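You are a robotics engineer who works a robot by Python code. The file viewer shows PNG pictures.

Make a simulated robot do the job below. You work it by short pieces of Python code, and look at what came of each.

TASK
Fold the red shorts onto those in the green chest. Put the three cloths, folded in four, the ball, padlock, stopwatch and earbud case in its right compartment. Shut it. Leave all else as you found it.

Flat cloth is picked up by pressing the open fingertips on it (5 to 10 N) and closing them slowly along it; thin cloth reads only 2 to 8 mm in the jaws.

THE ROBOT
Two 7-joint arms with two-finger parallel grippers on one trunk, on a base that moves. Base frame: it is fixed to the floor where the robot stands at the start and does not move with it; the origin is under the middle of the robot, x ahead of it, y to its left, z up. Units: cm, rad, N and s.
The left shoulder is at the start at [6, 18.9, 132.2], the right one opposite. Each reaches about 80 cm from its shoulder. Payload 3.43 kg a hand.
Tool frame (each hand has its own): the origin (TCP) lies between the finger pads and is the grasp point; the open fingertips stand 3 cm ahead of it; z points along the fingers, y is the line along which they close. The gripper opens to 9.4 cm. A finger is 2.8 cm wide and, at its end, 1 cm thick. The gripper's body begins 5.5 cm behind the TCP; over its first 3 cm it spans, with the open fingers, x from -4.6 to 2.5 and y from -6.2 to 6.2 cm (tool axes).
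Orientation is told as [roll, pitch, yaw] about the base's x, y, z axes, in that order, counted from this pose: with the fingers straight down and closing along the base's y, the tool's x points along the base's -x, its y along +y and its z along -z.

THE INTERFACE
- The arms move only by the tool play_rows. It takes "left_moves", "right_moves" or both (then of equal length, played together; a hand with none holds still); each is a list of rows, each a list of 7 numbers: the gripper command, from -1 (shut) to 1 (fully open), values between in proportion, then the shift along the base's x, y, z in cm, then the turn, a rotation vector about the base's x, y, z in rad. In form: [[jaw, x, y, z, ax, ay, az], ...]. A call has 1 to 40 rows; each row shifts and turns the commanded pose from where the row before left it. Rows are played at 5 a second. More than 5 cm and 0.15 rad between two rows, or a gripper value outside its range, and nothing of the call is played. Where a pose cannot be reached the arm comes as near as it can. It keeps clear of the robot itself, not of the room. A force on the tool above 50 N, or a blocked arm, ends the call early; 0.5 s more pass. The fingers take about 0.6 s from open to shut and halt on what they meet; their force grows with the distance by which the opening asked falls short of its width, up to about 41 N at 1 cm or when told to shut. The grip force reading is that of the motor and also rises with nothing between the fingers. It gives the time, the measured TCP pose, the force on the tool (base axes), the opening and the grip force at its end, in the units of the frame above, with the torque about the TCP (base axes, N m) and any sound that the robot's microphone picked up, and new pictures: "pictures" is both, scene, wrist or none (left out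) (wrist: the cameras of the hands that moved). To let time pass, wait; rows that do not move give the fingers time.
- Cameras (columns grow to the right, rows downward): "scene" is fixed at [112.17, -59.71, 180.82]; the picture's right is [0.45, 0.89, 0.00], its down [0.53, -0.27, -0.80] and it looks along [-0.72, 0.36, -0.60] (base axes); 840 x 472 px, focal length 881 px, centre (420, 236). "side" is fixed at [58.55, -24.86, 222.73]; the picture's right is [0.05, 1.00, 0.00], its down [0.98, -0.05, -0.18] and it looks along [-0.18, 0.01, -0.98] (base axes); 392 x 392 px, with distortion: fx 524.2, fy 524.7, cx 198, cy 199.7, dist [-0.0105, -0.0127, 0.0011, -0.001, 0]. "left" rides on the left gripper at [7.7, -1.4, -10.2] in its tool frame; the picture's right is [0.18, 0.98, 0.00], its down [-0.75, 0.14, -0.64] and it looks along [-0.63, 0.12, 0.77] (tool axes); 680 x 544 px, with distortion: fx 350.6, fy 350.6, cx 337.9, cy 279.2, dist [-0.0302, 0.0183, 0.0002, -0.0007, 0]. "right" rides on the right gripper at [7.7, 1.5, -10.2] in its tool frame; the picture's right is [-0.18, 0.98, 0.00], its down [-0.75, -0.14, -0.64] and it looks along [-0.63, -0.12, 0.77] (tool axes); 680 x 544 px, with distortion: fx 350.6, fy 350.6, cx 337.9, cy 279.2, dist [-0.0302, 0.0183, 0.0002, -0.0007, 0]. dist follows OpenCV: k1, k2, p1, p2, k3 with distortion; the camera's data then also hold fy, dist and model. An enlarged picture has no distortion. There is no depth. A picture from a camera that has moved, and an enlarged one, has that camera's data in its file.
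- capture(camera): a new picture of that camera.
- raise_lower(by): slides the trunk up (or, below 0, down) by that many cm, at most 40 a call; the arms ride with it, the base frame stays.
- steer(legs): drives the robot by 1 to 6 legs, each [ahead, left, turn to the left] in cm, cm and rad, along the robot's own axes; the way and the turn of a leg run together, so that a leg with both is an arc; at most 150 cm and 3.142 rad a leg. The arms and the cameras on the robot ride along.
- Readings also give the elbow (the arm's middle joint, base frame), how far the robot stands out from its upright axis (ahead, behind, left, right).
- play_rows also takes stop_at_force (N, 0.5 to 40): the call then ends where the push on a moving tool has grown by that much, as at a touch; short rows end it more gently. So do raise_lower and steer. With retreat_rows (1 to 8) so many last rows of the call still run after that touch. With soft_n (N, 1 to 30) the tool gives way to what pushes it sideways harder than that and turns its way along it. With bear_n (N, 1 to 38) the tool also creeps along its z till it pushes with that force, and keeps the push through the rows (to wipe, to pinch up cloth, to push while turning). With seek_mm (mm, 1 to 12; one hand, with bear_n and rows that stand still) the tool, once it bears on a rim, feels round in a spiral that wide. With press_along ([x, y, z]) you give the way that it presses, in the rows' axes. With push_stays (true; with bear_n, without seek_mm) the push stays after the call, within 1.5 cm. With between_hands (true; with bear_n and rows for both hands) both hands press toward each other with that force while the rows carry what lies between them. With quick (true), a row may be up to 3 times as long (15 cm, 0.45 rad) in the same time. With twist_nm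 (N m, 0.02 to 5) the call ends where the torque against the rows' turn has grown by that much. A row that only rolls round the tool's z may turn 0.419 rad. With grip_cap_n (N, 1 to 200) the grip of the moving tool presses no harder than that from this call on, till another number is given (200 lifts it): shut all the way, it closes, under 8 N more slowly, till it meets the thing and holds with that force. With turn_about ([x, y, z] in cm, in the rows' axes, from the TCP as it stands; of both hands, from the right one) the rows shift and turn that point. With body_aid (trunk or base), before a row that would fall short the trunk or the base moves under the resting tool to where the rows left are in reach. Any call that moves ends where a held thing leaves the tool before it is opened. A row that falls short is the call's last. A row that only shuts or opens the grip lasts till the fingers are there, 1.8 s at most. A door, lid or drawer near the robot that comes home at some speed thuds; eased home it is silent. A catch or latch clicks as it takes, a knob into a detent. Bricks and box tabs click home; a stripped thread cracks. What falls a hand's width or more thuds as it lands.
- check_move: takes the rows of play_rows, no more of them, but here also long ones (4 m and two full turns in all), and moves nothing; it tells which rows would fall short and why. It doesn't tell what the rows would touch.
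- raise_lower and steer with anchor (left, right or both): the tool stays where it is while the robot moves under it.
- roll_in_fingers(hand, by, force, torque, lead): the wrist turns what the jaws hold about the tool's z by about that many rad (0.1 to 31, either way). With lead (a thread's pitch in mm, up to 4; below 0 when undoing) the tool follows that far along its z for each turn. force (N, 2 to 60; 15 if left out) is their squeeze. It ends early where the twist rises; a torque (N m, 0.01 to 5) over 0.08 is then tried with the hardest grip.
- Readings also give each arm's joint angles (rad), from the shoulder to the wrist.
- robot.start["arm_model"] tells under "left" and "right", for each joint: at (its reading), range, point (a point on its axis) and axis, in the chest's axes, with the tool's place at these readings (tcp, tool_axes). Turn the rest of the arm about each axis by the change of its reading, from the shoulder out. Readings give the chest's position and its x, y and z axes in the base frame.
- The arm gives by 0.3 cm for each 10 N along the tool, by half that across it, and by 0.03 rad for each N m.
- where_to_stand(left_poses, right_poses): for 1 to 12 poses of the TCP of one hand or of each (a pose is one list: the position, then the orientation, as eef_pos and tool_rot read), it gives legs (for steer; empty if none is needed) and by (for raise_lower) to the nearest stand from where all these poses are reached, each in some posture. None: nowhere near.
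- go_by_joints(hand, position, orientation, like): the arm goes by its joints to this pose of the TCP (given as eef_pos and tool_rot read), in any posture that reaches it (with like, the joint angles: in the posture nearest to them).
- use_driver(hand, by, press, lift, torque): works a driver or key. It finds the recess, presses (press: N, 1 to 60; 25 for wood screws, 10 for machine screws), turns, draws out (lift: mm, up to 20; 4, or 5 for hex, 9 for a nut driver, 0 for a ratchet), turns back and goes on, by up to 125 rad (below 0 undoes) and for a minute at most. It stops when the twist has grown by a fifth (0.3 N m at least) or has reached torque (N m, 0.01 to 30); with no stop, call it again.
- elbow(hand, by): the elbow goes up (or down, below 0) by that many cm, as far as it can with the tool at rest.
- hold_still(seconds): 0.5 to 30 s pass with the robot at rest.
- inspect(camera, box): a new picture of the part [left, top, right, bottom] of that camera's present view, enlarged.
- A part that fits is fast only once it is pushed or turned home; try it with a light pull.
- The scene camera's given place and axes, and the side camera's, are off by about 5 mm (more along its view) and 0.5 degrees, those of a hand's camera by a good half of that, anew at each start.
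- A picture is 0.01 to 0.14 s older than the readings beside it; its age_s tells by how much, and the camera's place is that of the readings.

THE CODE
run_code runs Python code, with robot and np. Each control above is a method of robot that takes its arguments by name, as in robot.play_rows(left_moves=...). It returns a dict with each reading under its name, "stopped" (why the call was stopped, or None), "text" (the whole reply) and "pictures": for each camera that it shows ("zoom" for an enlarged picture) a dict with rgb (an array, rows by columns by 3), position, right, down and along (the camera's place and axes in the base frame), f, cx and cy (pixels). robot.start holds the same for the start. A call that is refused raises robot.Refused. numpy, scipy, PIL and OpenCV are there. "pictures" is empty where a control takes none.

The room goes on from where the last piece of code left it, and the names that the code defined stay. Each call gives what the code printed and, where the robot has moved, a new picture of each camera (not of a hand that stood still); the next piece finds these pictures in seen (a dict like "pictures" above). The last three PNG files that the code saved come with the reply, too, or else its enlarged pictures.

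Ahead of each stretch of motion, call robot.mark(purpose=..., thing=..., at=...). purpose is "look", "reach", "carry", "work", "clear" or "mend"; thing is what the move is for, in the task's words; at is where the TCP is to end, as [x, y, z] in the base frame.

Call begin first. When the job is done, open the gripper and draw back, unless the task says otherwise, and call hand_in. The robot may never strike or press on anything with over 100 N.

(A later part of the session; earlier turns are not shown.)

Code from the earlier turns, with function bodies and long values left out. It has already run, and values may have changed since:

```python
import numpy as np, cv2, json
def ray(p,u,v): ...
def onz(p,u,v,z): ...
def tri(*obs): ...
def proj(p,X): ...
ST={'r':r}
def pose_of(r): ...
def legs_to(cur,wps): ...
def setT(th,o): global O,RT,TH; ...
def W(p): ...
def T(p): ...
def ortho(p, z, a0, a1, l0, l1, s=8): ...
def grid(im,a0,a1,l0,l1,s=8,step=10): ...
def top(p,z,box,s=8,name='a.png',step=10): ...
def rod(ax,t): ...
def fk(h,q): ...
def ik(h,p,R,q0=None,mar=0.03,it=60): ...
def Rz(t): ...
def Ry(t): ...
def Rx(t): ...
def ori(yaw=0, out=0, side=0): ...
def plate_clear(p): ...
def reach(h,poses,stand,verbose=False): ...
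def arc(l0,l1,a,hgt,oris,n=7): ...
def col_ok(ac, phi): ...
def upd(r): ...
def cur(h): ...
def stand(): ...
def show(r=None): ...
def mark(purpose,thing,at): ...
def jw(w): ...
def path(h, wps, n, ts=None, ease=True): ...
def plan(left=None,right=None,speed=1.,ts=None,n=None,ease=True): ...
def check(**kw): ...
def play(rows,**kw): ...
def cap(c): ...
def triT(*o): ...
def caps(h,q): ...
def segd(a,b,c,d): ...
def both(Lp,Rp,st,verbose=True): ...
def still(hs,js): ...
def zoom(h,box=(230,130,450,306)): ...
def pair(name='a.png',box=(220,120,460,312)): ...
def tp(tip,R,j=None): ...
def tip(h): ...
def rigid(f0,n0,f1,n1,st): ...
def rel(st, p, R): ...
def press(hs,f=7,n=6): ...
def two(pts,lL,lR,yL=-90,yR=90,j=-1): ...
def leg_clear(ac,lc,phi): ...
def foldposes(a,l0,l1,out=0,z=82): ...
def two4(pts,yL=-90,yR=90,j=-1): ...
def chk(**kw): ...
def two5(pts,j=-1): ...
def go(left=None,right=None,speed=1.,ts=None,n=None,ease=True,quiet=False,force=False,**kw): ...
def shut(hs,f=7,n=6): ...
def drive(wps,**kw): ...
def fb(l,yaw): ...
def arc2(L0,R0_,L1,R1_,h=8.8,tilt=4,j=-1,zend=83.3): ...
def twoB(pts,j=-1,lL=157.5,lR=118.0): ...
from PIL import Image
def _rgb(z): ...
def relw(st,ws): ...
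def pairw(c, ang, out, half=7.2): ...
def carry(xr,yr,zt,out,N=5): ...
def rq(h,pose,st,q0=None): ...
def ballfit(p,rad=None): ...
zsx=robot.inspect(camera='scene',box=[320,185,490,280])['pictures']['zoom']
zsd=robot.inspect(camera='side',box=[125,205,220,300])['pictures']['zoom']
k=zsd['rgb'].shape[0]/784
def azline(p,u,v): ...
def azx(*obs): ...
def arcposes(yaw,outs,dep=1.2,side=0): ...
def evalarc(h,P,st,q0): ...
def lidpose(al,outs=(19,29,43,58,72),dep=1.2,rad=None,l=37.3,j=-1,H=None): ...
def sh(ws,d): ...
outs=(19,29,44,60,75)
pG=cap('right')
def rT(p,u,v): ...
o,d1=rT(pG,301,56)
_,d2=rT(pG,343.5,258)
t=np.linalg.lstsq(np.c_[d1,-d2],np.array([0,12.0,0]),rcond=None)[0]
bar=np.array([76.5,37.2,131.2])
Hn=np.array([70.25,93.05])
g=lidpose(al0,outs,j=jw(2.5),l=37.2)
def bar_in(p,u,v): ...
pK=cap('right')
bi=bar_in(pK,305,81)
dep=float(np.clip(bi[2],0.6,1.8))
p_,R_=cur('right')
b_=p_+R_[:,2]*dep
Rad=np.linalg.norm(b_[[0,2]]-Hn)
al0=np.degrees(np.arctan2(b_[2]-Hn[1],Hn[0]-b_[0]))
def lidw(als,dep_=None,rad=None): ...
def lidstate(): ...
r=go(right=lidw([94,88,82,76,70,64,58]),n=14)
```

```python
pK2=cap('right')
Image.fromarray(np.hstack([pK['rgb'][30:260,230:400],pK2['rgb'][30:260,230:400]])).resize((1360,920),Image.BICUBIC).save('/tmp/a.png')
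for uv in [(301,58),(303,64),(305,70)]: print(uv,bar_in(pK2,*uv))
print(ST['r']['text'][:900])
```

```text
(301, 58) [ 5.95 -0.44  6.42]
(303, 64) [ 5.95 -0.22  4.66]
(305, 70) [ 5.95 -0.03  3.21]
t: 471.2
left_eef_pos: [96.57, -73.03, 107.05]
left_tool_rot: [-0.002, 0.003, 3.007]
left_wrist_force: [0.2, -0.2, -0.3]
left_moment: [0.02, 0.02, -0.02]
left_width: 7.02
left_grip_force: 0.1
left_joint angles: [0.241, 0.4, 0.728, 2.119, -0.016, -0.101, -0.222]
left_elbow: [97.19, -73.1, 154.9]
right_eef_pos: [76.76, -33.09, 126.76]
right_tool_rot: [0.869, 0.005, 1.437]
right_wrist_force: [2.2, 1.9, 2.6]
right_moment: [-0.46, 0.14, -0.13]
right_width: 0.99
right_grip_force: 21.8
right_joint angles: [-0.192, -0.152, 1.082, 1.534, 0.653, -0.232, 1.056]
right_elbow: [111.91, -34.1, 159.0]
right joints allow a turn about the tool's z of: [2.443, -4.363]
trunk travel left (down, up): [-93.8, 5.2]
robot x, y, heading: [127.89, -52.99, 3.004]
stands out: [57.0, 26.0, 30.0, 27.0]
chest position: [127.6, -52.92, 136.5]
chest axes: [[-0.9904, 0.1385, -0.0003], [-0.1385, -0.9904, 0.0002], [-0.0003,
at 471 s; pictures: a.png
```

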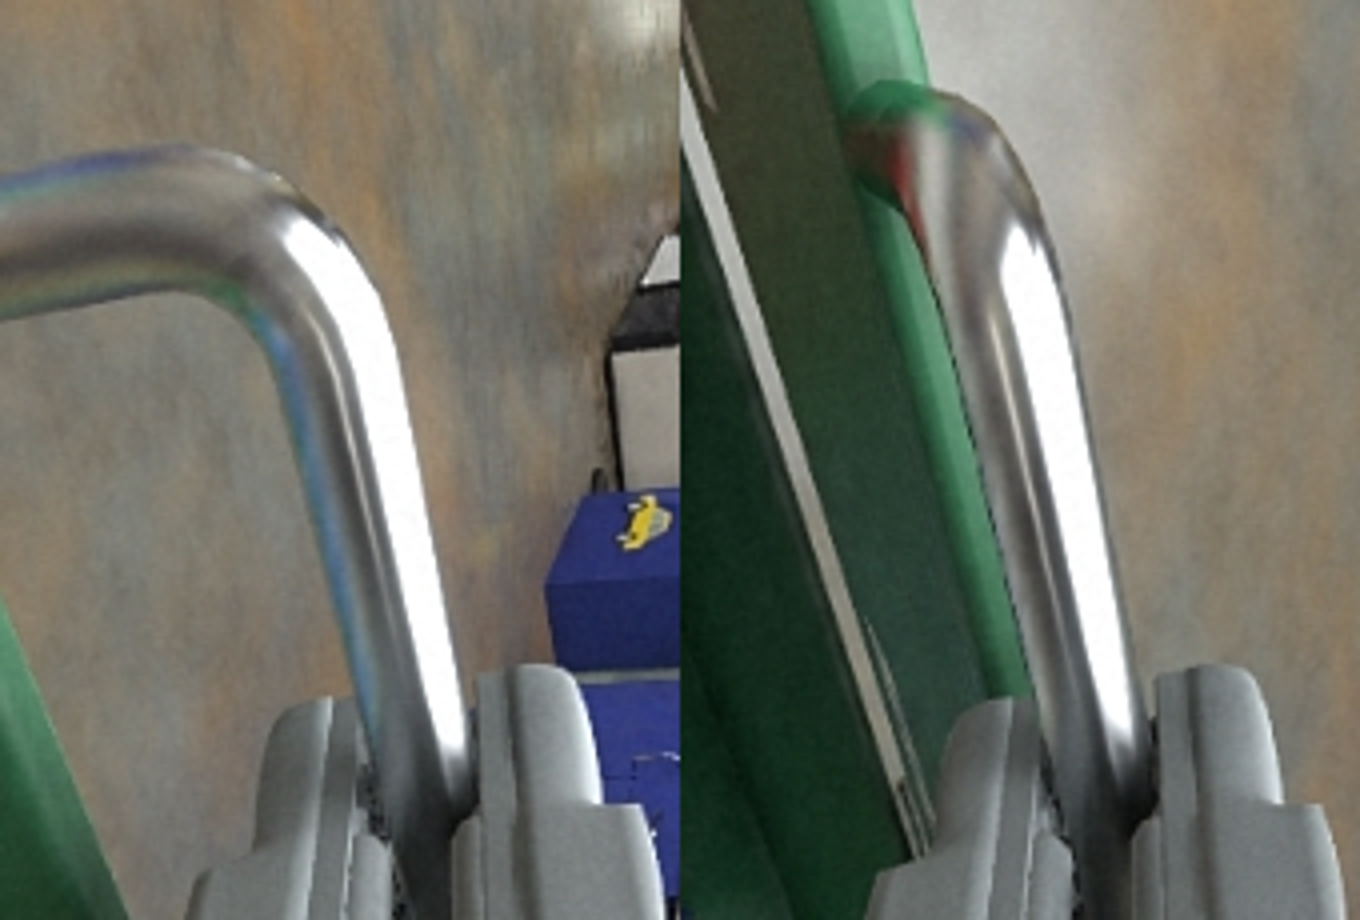

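```python
als=[52,45,38,31,24,17,11,6]
ws=[lidpose(a_,outs,dep=dep,rad=np.interp(a_,[0,58],[39.15,38.95]),l=37.15) for a_ in als]
r=go(right=ws,n=19)
lidstate(); print([x for x in ST['r']['text'].split('\n') if 'right_moment' in x or 'sound' in x])
```

```text
t 475.3 stopped None stand [ -4.78  49.82   0.02 136.84]
  left [ 23.59  74.   107.02] dir [-0. -0. -1.] y [-0.  1. -0.] w 7.02 grip 0.0 F [-0.25  0.37 -0.3 ] q [ 0.24  0.39  0.76  2.09 -0.02 -0.1  -0.22]
  right [31.11 37.09 98.15] dir [ 0.36 -0.   -0.93] y [0.93 0.01 0.36] w 0.99 grip 21.8 F [ 2.43 -3.7  -2.1 ] q [-0.28  0.23  1.66  1.19  0.35 -0.31  1.49]
  > right joints allow a turn about the tool's z of: [1.571, -4.538]
  > stops so far: 1
alpha 5.8 r 38.88 F radial -2.6 F opening-way -1.8 F l -3.7
['right_moment: [-0.09, 0.13, -0.01]']
at 475 s; pictures: scene, right, side
```

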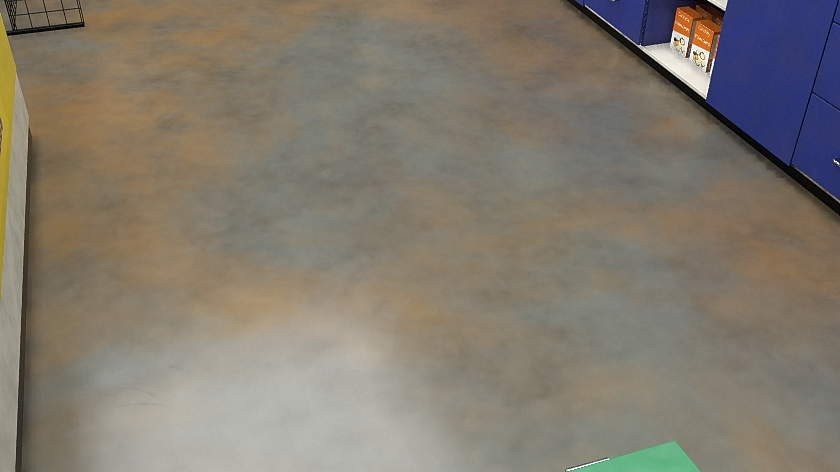

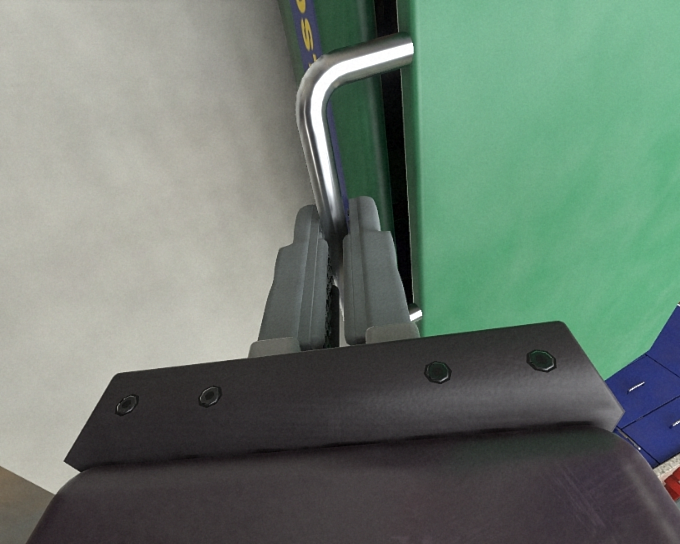

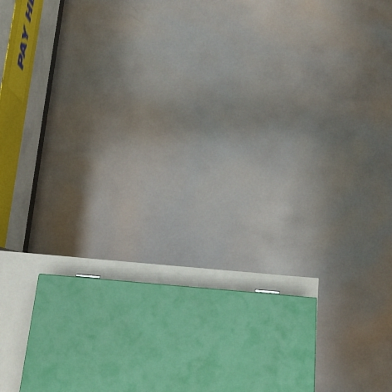

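```python
ws=[lidpose(a_,outs,dep=dep,rad=38.9,l=37.0) for a_ in (3,0,-2)]
r=go(right=ws,n=12,ease=False,stop_at_force=7)
lidstate(); print([x for x in ST['r']['text'].split('\n') if 'right_moment' in x or 'sound' in x or 'hear' in x])
```

```text
t 477.6 stopped stopped in row 9 (right hand): the force on the tool changed by as much as was asked; the commanded pose now lies on the row's line, as far along as the tool got stand [ -4.78  49.82   0.02 136.88]
  left [ 23.58  74.05 107.01] dir [-0. -0. -1.] y [-0.  1. -0.] w 7.02 grip 0.1 F [-0.44  0.24 -0.1 ] q [ 0.24  0.39  0.77  2.09 -0.02 -0.1  -0.22]
  right [31.   37.07 95.02] dir [ 0.33  0.   -0.95] y [0.95 0.01 0.33] w 0.99 grip 21.7 F [ 3.21 -1.27 -1.2 ] q [-0.26  0.49  1.48  1.21  0.24 -0.37  1.59]
  > right joints allow a turn about the tool's z of: [1.396, -4.712]
  > stops so far: 1
  > stopped in row 9 (right hand): the force on the tool changed by as much as was asked; the commanded pose now lies on the row's line, as far along as the tool got
alpha 1.2 r 38.85 F radial -3.2 F opening-way -1.1 F l -1.3
['right_moment: [0.07, 0.03, 0.04]']
at 478 s; pictures: scene, right, side
```

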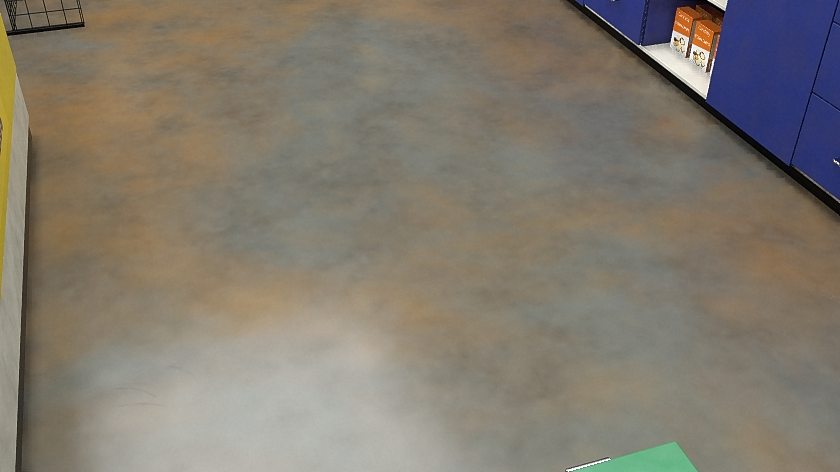

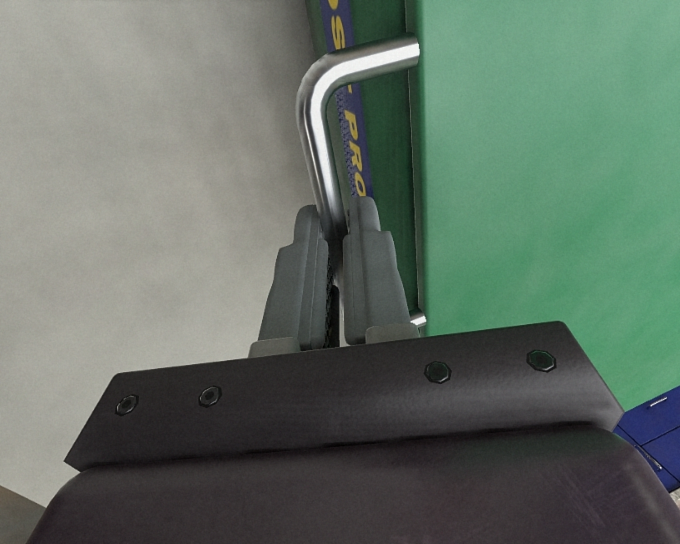

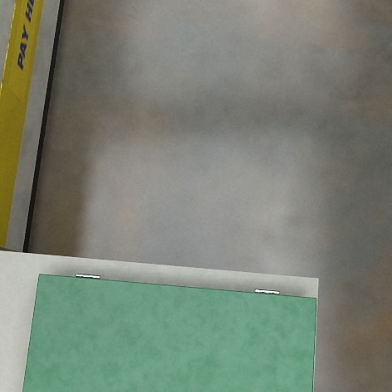

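```python
zl=zoom('left',(130,150,330,310)); Image.fromarray(_rgb(zl)).save('/tmp/a.png')
zr=zoom('right',(330,0,470,112)); Image.fromarray(_rgb(zr)).save('/tmp/b.png')
Image.fromarray(cap('left')['rgb']).save('/tmp/c.png')
```

```text
at 478 s; pictures: a.png, b.png, c.png
```

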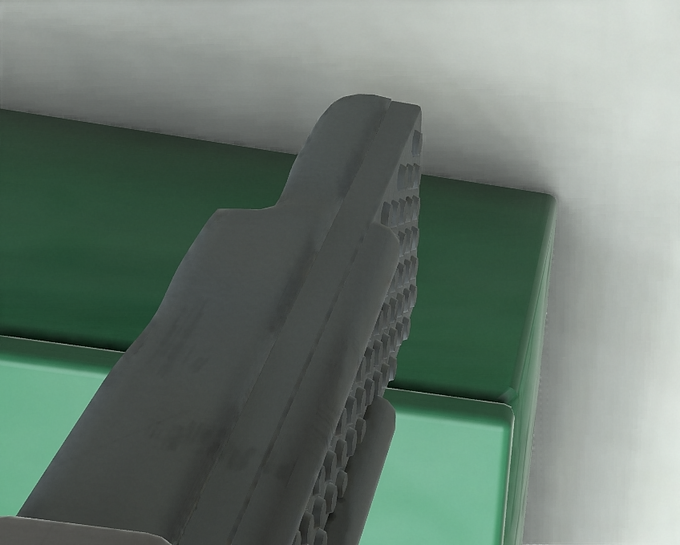

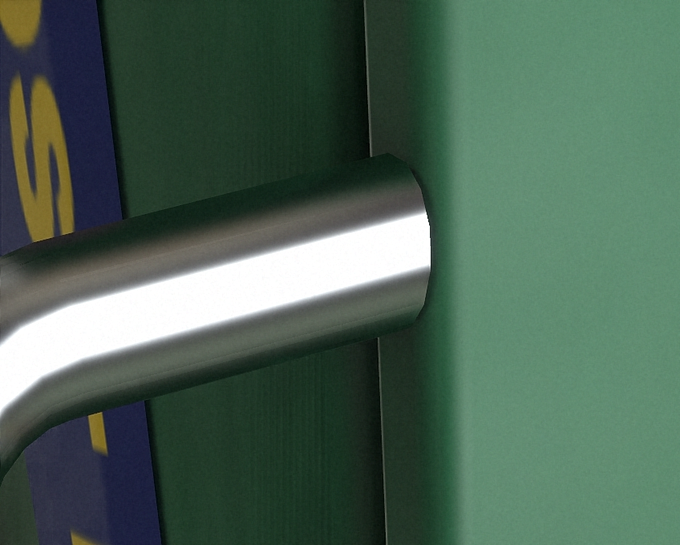

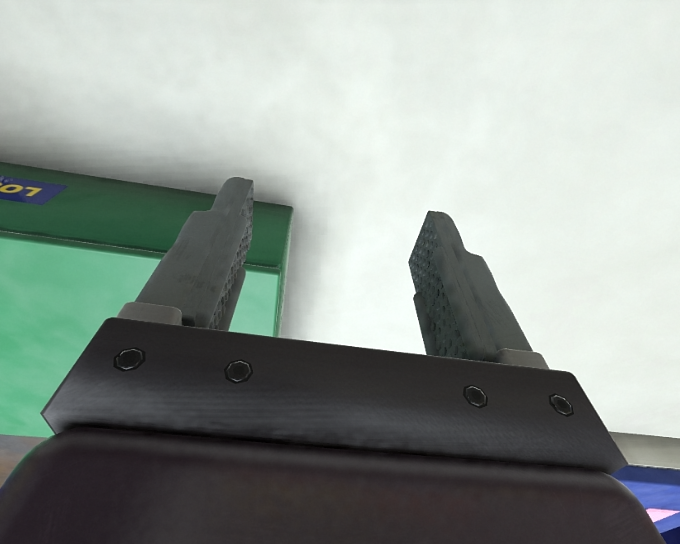

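```python
r=play({'right_moves':[[-1,0,0,0,0,0,0]]*4},bear_n=4,press_along=[0,0,-1]); show(); lidstate()
zl=zoom('left',(130,150,330,310)); Image.fromarray(_rgb(zl)).save('/tmp/a.png')
```

```text
t 478.6 stopped None stand [ -4.79  49.81   0.02 136.89]
  left [ 23.56  74.04 107.02] dir [-0. -0. -1.] y [-0.  1. -0.] w 7.02 grip 0.1 F [-0.04  0.3  -0.5 ] q [ 0.24  0.39  0.77  2.09 -0.02 -0.1  -0.22]
  right [31.   37.07 95.02] dir [ 0.33  0.   -0.95] y [0.95 0.01 0.33] w 0.99 grip 21.9 F [ 2.2  -2.02  2.8 ] q [-0.26  0.49  1.47  1.21  0.24 -0.37  1.59]
  > right joints allow a turn about the tool's z of: [1.396, -4.712]
  > stops so far: 1
alpha 1.2 r 38.85 F radial -2.1 F opening-way 2.8 F l -2.0
at 479 s; pictures: scene, side, a.png
```

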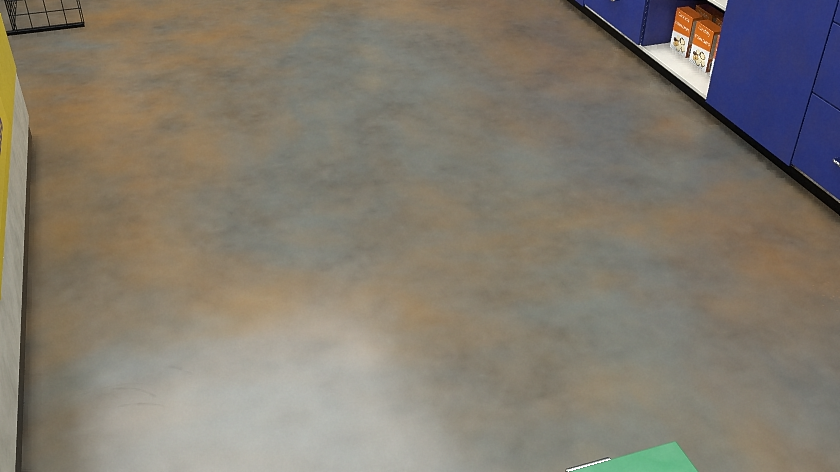

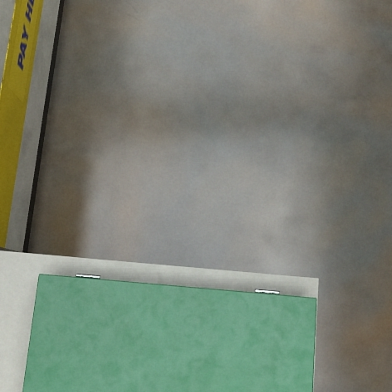

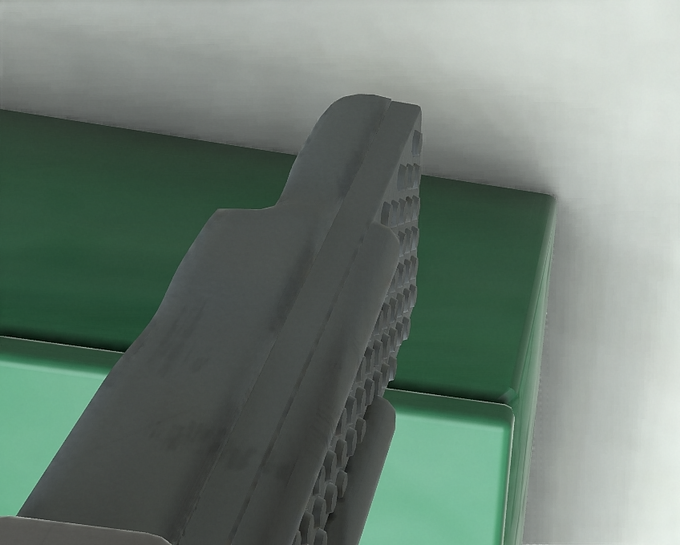

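```python
p_,R_=cur('right'); jq=jw(2.2)
Rw=[(p_-R_[:,2]*4,R_,jq),([27,35.5,104],ori(-90,12),jw(5)),([23.5,31,108],ori(-90,5),1)]
t=chk(right=Rw,ts=[0.33,0.66,1],n=8); print(t)
if 'every row' in t:
    mark('clear','chest lid',[23.5,31,108])
    r=play({'right_moves':[[jq,0,0,0,0,0,0]]})
    r=go(right=Rw,ts=[0.33,0.66,1],n=8)
    zl=zoom('left',(130,150,330,310)); Image.fromarray(_rgb(zl)).save('/tmp/a.png')
```

```text
every row is in reach
t 481.9 stopped None stand [ -4.79  49.81   0.02 136.92]
  left [ 23.58  74.06 107.02] dir [-0. -0. -1.] y [-0.  1. -0.] w 7.02 grip 0.0 F [-0.06  0.4  -0.4 ] q [ 0.24  0.39  0.77  2.09 -0.02 -0.1  -0.22]
  right [ 23.48  31.07 107.88] dir [ 0.08  0.   -1.  ] y [1.   0.   0.08] w 9.36 grip 0.1 F [-0.1  -0.01 -0.1 ] q [-0.01 -0.09  1.3   1.85  0.13 -0.01  1.45]
  > right joints allow a turn about the tool's z of: [4.189, -6.283]
  > stops so far: 1
at 482 s; pictures: scene, right, side, a.png
```

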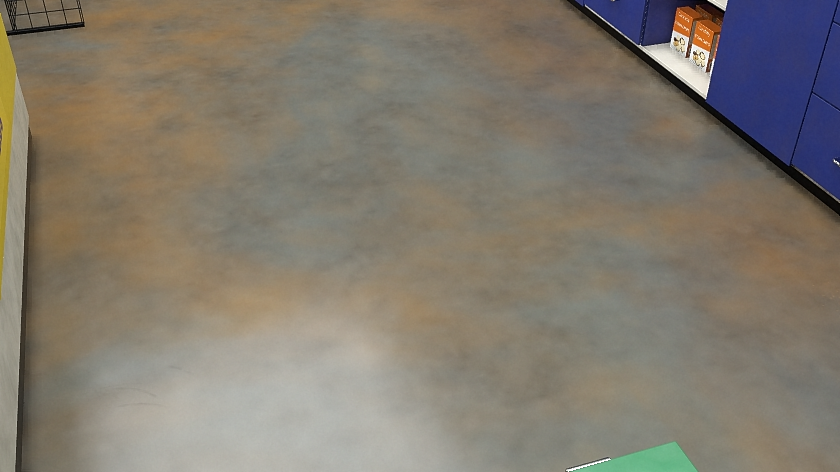

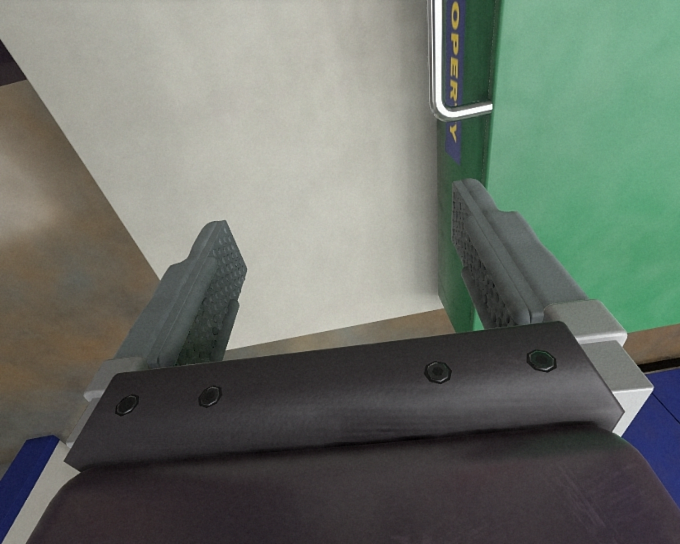

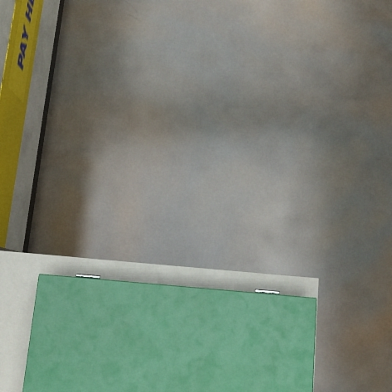

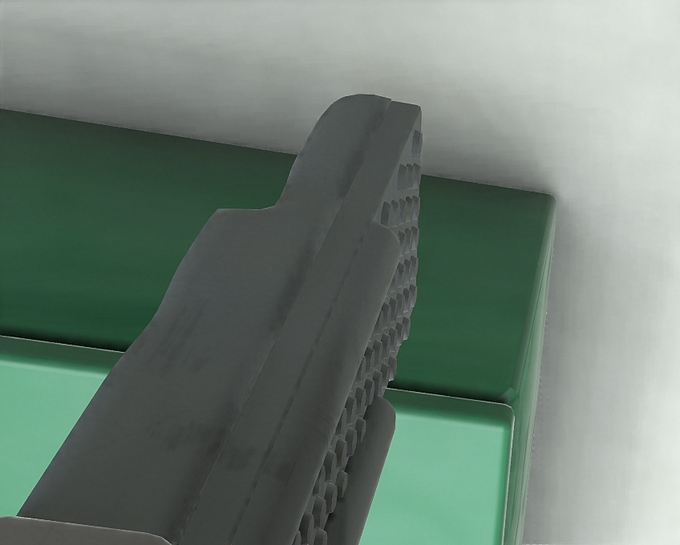

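Request:
hand_in()

```text
Handed in.
```

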